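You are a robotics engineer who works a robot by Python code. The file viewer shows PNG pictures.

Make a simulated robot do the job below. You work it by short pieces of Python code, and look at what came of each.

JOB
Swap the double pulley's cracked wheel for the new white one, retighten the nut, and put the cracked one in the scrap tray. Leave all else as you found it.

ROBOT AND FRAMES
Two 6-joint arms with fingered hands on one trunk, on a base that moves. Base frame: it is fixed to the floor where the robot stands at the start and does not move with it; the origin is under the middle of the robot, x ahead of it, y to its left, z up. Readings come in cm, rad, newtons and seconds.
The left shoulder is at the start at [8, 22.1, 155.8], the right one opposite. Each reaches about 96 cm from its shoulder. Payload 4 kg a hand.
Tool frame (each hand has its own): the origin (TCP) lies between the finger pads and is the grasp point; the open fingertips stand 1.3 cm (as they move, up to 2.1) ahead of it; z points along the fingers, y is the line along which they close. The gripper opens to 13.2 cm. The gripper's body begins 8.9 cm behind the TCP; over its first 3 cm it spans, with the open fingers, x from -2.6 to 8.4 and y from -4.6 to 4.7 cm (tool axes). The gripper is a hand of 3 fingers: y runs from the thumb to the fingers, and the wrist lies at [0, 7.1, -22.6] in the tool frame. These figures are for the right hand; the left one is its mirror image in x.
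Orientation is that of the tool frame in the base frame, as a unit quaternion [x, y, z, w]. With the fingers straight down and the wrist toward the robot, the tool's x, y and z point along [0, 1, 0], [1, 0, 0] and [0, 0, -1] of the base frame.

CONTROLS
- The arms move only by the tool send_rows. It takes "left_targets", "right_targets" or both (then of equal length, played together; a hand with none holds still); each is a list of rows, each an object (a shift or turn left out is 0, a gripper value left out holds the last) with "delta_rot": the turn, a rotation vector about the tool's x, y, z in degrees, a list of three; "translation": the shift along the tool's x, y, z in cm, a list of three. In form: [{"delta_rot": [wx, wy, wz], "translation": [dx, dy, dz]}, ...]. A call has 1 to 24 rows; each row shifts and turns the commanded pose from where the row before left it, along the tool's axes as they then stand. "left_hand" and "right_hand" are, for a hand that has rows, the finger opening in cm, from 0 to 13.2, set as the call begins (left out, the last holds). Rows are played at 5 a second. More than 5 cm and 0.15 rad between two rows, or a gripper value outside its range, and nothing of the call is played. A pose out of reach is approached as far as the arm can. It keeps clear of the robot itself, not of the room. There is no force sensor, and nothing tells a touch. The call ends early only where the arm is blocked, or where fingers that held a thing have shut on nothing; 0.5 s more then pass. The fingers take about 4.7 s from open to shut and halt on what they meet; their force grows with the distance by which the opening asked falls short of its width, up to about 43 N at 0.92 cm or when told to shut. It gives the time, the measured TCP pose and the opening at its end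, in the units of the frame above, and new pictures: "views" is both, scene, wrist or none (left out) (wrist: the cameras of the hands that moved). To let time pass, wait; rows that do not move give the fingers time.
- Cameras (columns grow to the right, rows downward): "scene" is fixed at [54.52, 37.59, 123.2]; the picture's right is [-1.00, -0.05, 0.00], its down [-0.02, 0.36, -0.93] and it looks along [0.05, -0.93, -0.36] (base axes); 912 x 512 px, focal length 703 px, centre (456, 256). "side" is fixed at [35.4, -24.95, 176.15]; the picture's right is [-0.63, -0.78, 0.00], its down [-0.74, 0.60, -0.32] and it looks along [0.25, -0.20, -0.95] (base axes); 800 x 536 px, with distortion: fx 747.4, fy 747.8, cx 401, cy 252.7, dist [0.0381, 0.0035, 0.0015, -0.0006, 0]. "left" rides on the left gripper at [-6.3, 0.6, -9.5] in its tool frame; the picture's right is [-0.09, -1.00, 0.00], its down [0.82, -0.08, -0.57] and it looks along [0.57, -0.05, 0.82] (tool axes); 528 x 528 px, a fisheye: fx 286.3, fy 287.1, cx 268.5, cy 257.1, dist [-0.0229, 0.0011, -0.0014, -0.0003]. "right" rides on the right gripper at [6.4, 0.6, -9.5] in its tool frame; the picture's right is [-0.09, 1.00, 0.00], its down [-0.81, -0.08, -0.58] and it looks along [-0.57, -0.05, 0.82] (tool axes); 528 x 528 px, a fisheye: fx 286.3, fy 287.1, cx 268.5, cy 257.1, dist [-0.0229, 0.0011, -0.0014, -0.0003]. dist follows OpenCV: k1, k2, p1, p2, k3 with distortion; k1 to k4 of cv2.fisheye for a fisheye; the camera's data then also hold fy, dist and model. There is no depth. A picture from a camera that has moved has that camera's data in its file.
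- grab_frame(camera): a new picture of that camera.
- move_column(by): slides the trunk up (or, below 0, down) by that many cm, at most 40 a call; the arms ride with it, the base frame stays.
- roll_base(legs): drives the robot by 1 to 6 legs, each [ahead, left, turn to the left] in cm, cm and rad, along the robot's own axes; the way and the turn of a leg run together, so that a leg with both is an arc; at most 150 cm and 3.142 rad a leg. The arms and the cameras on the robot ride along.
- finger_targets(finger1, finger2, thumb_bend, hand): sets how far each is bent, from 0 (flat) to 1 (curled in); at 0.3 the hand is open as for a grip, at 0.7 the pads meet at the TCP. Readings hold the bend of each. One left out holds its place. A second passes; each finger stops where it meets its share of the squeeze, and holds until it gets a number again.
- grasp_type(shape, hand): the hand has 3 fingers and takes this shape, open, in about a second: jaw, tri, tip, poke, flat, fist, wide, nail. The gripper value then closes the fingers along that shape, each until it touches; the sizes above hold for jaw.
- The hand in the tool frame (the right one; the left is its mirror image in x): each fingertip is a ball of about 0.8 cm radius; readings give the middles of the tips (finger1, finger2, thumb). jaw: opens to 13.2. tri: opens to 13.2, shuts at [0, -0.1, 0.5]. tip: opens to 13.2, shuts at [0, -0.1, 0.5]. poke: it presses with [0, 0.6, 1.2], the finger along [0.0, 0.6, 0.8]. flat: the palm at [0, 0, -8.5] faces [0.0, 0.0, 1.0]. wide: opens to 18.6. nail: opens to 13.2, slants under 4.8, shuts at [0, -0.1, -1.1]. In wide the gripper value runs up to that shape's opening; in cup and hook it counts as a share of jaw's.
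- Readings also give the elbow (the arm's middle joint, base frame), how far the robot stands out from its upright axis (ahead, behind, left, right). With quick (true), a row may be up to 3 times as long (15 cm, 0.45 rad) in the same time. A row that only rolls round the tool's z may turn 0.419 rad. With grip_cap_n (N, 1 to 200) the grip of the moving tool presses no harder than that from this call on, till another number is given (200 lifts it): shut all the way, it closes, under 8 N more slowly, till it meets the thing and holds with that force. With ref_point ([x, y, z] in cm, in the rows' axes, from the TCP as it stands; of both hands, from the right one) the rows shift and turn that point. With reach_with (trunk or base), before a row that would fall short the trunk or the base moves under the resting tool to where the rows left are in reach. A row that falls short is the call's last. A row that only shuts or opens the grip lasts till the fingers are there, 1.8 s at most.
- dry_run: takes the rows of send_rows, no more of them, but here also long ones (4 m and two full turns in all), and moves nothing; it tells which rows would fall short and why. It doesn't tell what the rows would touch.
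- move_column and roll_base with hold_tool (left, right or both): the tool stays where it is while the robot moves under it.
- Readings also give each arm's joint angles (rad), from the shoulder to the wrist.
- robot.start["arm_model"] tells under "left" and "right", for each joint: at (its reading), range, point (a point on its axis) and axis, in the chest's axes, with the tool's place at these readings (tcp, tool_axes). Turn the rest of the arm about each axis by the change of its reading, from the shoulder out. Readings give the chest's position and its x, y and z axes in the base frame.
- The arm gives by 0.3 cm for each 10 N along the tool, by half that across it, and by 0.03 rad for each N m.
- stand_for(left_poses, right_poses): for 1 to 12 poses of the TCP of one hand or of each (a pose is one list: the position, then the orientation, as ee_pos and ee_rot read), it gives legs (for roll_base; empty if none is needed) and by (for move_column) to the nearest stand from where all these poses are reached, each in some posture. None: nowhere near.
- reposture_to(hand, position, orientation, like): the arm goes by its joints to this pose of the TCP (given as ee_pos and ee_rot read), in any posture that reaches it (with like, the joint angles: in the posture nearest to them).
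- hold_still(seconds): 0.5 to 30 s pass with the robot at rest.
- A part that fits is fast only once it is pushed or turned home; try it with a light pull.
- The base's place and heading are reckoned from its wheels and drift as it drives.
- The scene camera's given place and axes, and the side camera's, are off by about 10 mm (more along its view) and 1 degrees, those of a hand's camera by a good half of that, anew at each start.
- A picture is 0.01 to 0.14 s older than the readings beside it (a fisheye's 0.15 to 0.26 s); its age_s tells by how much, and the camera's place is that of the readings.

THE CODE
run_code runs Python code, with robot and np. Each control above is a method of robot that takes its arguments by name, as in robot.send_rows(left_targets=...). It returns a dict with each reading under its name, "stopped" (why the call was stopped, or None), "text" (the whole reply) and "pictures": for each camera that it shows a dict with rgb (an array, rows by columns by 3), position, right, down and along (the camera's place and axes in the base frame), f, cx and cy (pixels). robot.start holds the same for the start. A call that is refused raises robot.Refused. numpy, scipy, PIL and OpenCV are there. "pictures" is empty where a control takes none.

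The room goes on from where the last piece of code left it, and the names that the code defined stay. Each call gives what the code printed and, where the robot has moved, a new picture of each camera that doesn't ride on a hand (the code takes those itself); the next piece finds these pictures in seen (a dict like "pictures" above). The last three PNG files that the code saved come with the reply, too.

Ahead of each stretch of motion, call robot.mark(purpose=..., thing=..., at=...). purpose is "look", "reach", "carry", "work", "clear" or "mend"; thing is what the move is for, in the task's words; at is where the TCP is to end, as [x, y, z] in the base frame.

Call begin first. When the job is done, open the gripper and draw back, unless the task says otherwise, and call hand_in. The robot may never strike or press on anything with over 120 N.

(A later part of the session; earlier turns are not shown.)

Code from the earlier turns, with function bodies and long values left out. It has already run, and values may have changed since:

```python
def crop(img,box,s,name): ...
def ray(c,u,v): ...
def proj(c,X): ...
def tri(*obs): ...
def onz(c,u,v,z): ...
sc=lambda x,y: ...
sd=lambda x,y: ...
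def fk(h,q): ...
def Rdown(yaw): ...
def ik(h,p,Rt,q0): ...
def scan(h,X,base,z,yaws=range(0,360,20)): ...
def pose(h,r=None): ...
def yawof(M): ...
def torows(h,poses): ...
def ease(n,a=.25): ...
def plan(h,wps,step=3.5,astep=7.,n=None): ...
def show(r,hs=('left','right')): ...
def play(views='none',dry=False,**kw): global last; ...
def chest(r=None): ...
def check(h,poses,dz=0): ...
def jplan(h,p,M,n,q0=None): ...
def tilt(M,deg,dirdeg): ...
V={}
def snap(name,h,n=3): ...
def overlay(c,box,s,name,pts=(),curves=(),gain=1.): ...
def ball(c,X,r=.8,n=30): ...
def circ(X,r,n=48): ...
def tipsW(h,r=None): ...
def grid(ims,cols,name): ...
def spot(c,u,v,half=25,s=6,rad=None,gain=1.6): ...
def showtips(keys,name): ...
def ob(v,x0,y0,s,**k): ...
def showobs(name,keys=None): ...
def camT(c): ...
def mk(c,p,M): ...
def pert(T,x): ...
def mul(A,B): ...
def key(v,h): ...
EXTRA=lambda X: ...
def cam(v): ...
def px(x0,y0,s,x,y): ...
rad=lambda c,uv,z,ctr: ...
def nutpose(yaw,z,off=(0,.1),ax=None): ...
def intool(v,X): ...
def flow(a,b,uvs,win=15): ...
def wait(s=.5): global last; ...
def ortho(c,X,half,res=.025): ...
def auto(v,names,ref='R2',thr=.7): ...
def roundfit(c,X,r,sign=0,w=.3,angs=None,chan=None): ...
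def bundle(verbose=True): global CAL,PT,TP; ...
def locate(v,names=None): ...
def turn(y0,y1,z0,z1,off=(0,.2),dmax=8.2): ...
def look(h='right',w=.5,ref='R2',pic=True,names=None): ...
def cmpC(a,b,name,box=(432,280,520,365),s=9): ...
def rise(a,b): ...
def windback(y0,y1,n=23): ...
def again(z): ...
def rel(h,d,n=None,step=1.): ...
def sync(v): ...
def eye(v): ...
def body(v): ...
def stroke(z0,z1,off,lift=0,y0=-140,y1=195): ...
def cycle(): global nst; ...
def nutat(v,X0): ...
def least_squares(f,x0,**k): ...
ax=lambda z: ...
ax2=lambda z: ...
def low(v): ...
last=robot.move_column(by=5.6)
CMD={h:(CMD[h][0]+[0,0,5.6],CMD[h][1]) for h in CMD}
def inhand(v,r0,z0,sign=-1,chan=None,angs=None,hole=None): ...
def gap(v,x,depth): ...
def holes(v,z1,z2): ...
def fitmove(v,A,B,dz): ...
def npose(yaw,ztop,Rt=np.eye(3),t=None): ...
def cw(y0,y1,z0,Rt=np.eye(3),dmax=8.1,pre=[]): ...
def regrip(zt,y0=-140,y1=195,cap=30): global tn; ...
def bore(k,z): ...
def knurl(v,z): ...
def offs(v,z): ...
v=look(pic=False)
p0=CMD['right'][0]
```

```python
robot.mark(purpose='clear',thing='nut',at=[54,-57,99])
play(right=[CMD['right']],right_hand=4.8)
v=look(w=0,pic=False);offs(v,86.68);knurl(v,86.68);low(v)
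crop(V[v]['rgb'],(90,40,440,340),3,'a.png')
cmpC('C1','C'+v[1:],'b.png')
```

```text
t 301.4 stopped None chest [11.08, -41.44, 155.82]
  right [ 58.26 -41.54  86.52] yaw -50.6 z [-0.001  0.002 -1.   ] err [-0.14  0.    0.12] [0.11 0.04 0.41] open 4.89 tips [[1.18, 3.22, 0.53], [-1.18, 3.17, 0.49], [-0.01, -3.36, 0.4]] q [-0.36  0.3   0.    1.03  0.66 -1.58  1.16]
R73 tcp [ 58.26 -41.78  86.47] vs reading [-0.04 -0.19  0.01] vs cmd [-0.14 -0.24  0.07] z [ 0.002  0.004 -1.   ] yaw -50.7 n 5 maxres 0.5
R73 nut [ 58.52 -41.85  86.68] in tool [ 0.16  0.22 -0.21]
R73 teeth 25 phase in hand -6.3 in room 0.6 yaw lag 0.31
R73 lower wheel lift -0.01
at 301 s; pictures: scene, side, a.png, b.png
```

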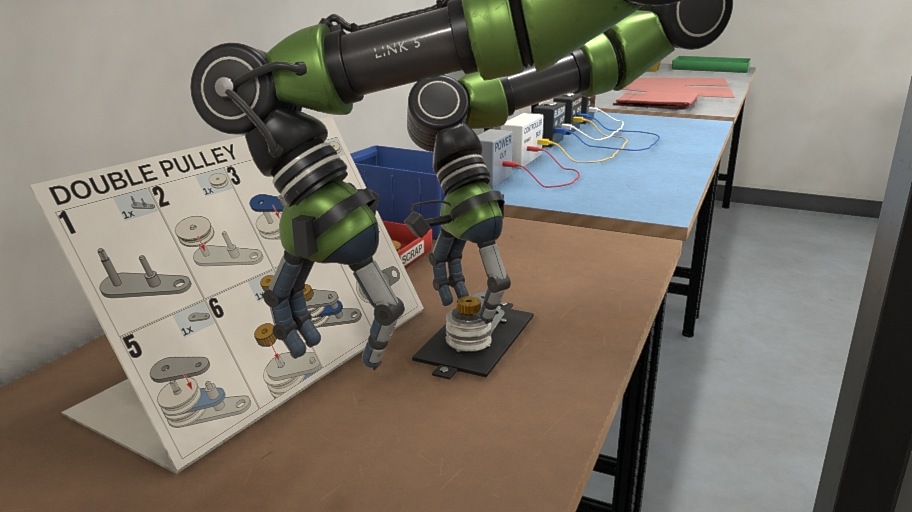

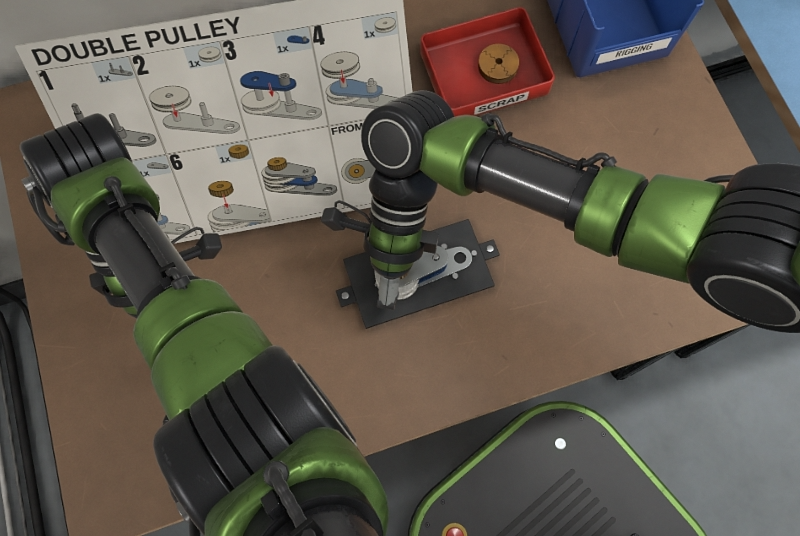

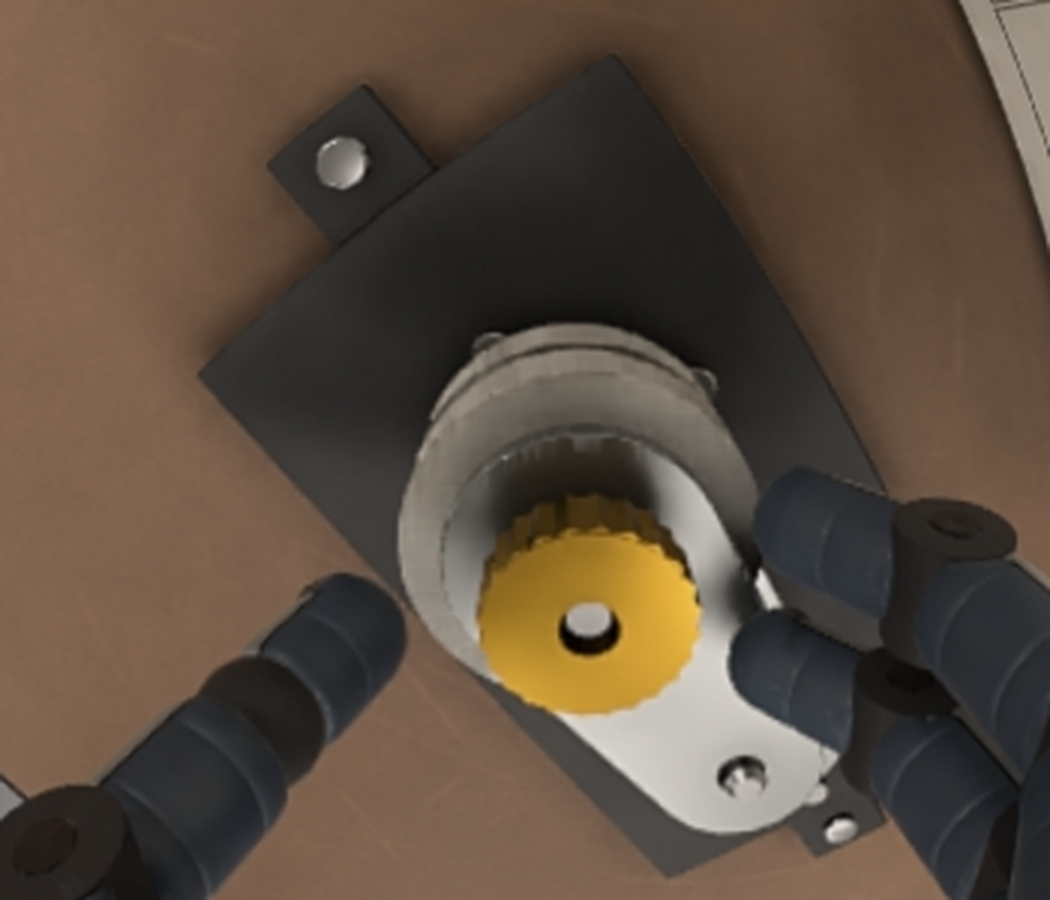

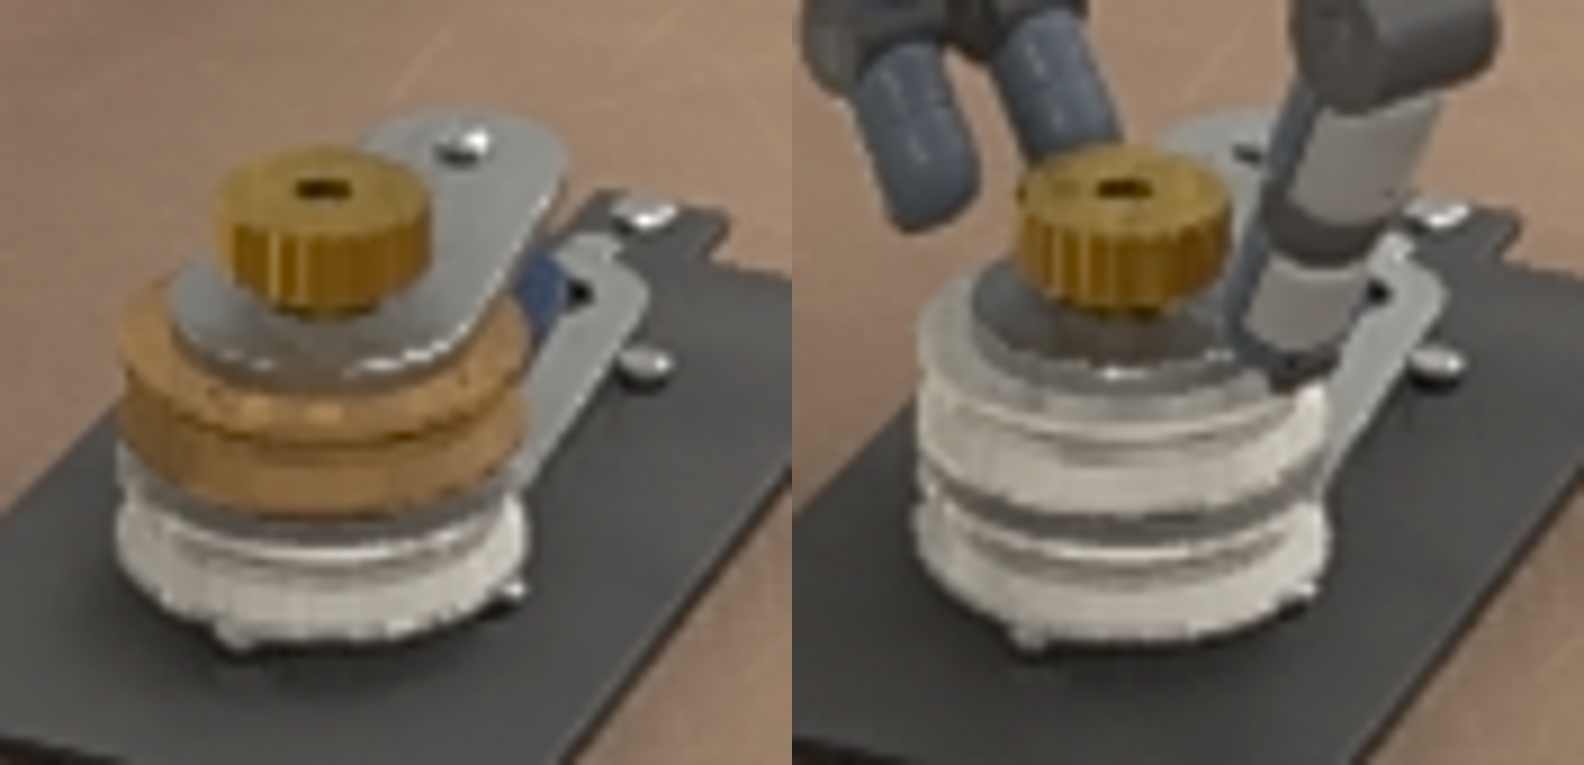

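```python
p0=CMD['right'][0]
pr=plan('right',[(p0+[0,0,3],Rdown(-51)),((54,-57,99),Rdown(-80))],step=[1.5,3])
o=check('right',pr);play(right=pr,dry=True)
assert o[:,7].max()<.05 and abs(o[:,5]).max()<1.97
robot.mark(purpose='clear',thing='nut',at=[54,-57,99])
play(right=pr,right_hand=8)
snap('Cf','scene');snap('Sf','side');snap('Rf','right');snap('Lf','left')
cmpC('C1','Cf','a.png')
grid([overlay(V[k],(320,200,510,340),4,None,gain=1.3) for k in('S1','Sf')],2,'b.png')
from PIL import Image
Image.fromarray(np.vstack([np.hstack([V['C1']['rgb'],V['Cf']['rgb']])[:,:1824],np.pad(np.hstack([V['S1']['rgb'],V['Sf']['rgb']]),((0,0),(0,224),(0,0)))])).save('c.png')
```

```text
right n 11 max err 0.000 elbow min 1.03 j5 max 1.85 j6 1.17 1.56 end [ 0.01 -0.04  0.    1.82  0.72 -1.85  1.56]
[11] every row is in reach
right fingertips at the last pose, as now bent (base frame): [[55.7, -60.1, 98.5], [53.3, -60.4, 98.5], [53.4, -53.9, 98.6]]
t 304.9 stopped None chest [11.06, -41.72, 155.94]
  right [ 53.89 -56.92  99.  ] yaw -79.7 z [-0.006 -0.003 -1.   ] err [-0.11  0.08  0.  ] [-0.14  0.33  0.33] open 7.86 tips [[1.18, 4.69, 0.5], [-1.25, 4.82, 0.46], [-0.01, -4.9, 0.46]] q [-0.   -0.04  0.    1.82  0.71 -1.85  1.57]
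at 305 s; pictures: scene, side, a.png, b.png, c.png
```

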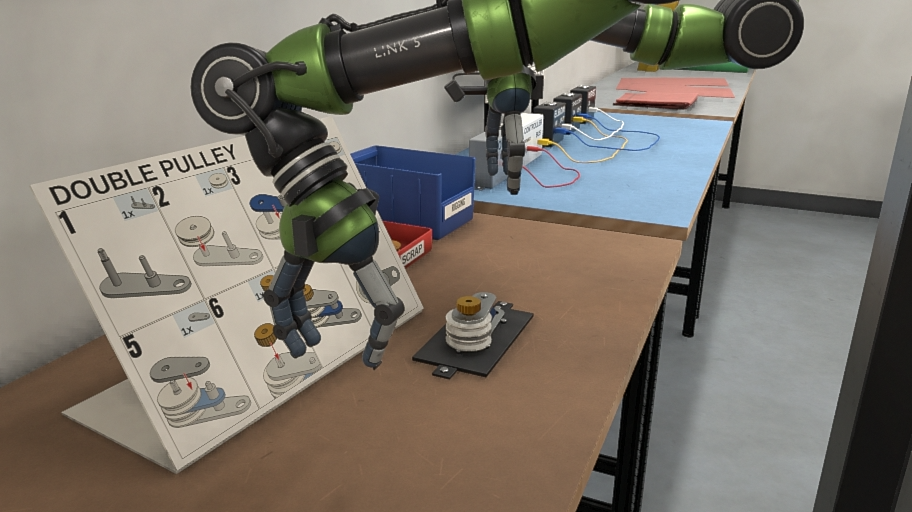

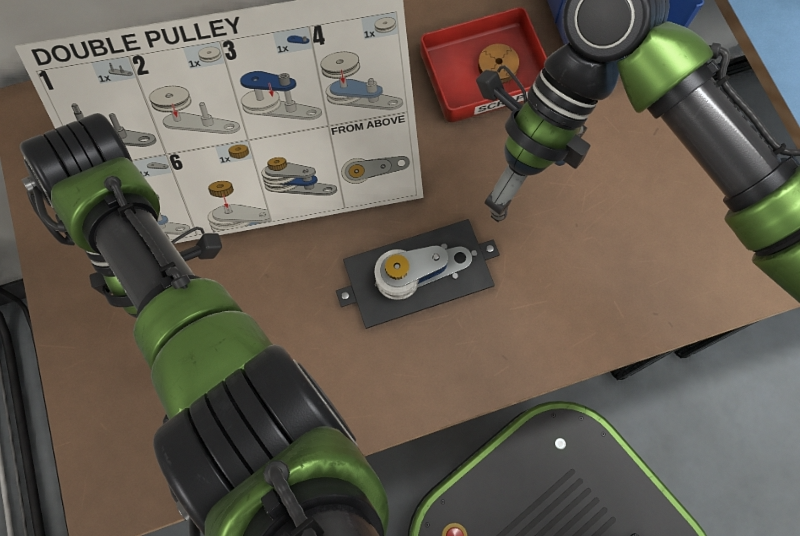

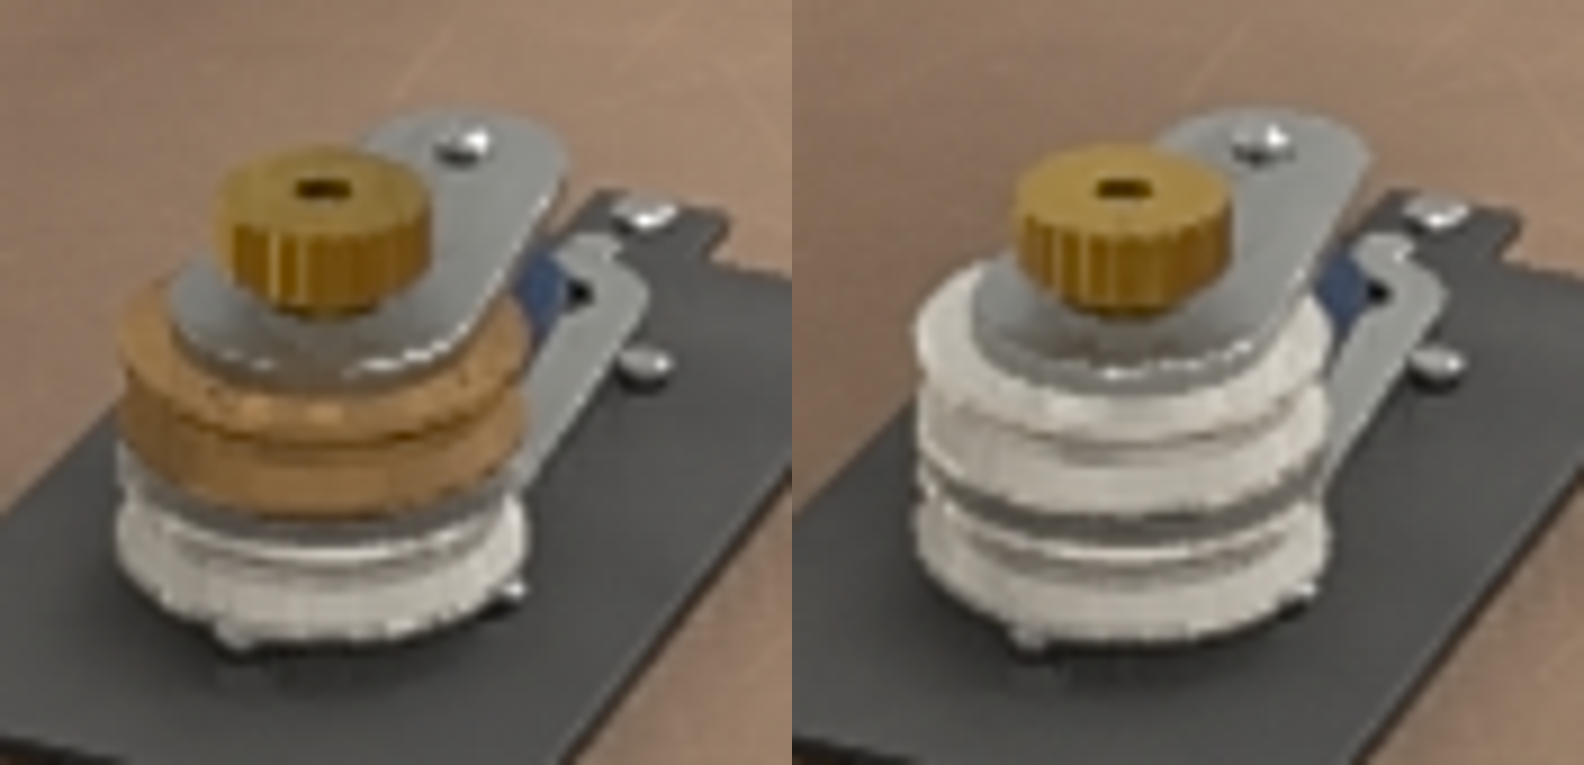

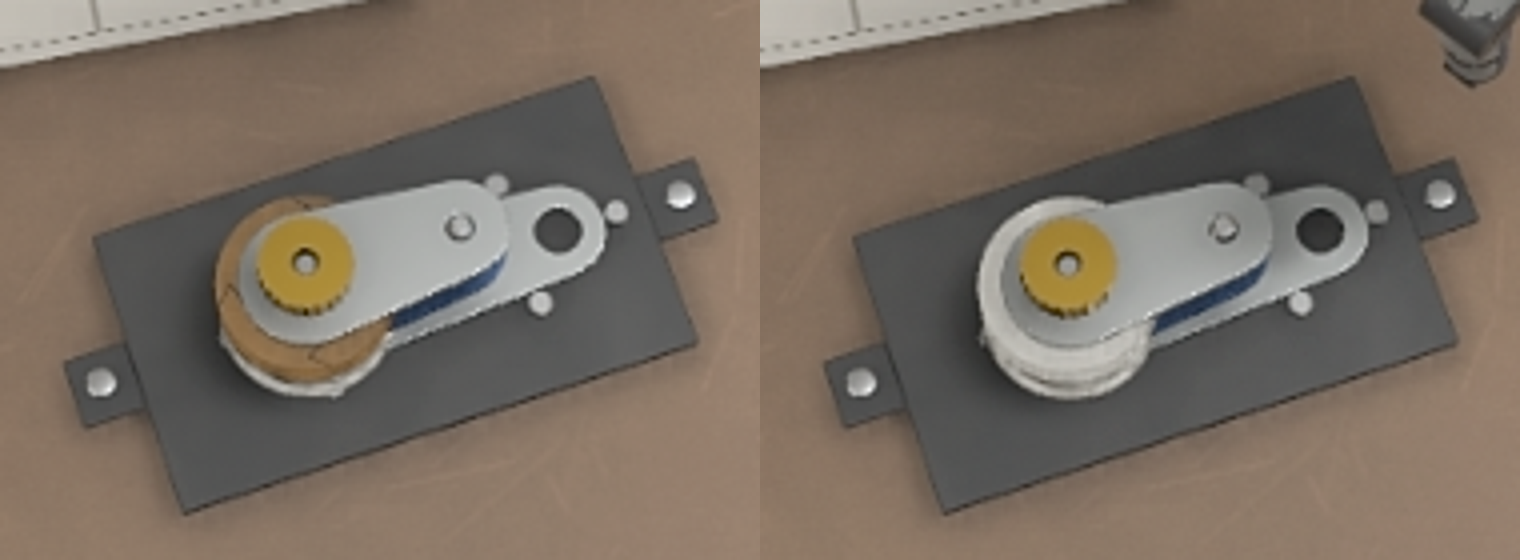

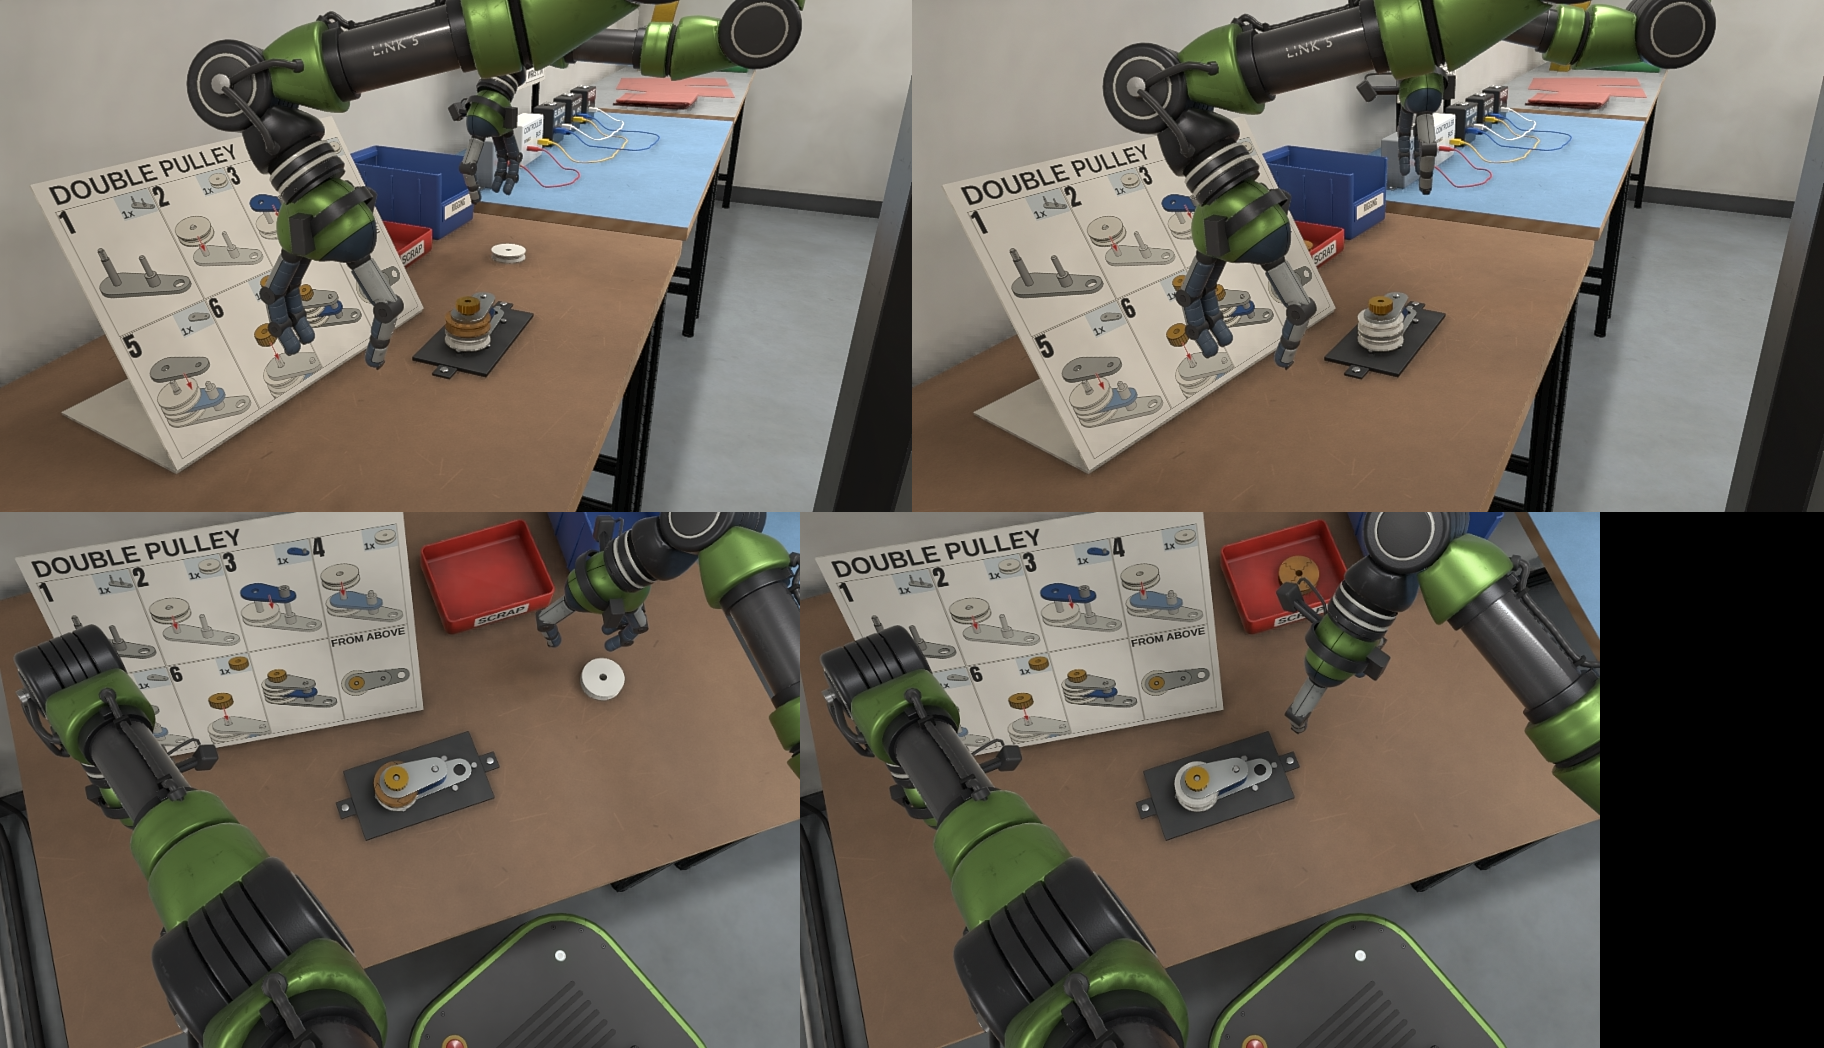

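Request:
hand_in()

```text
Handed in.
```

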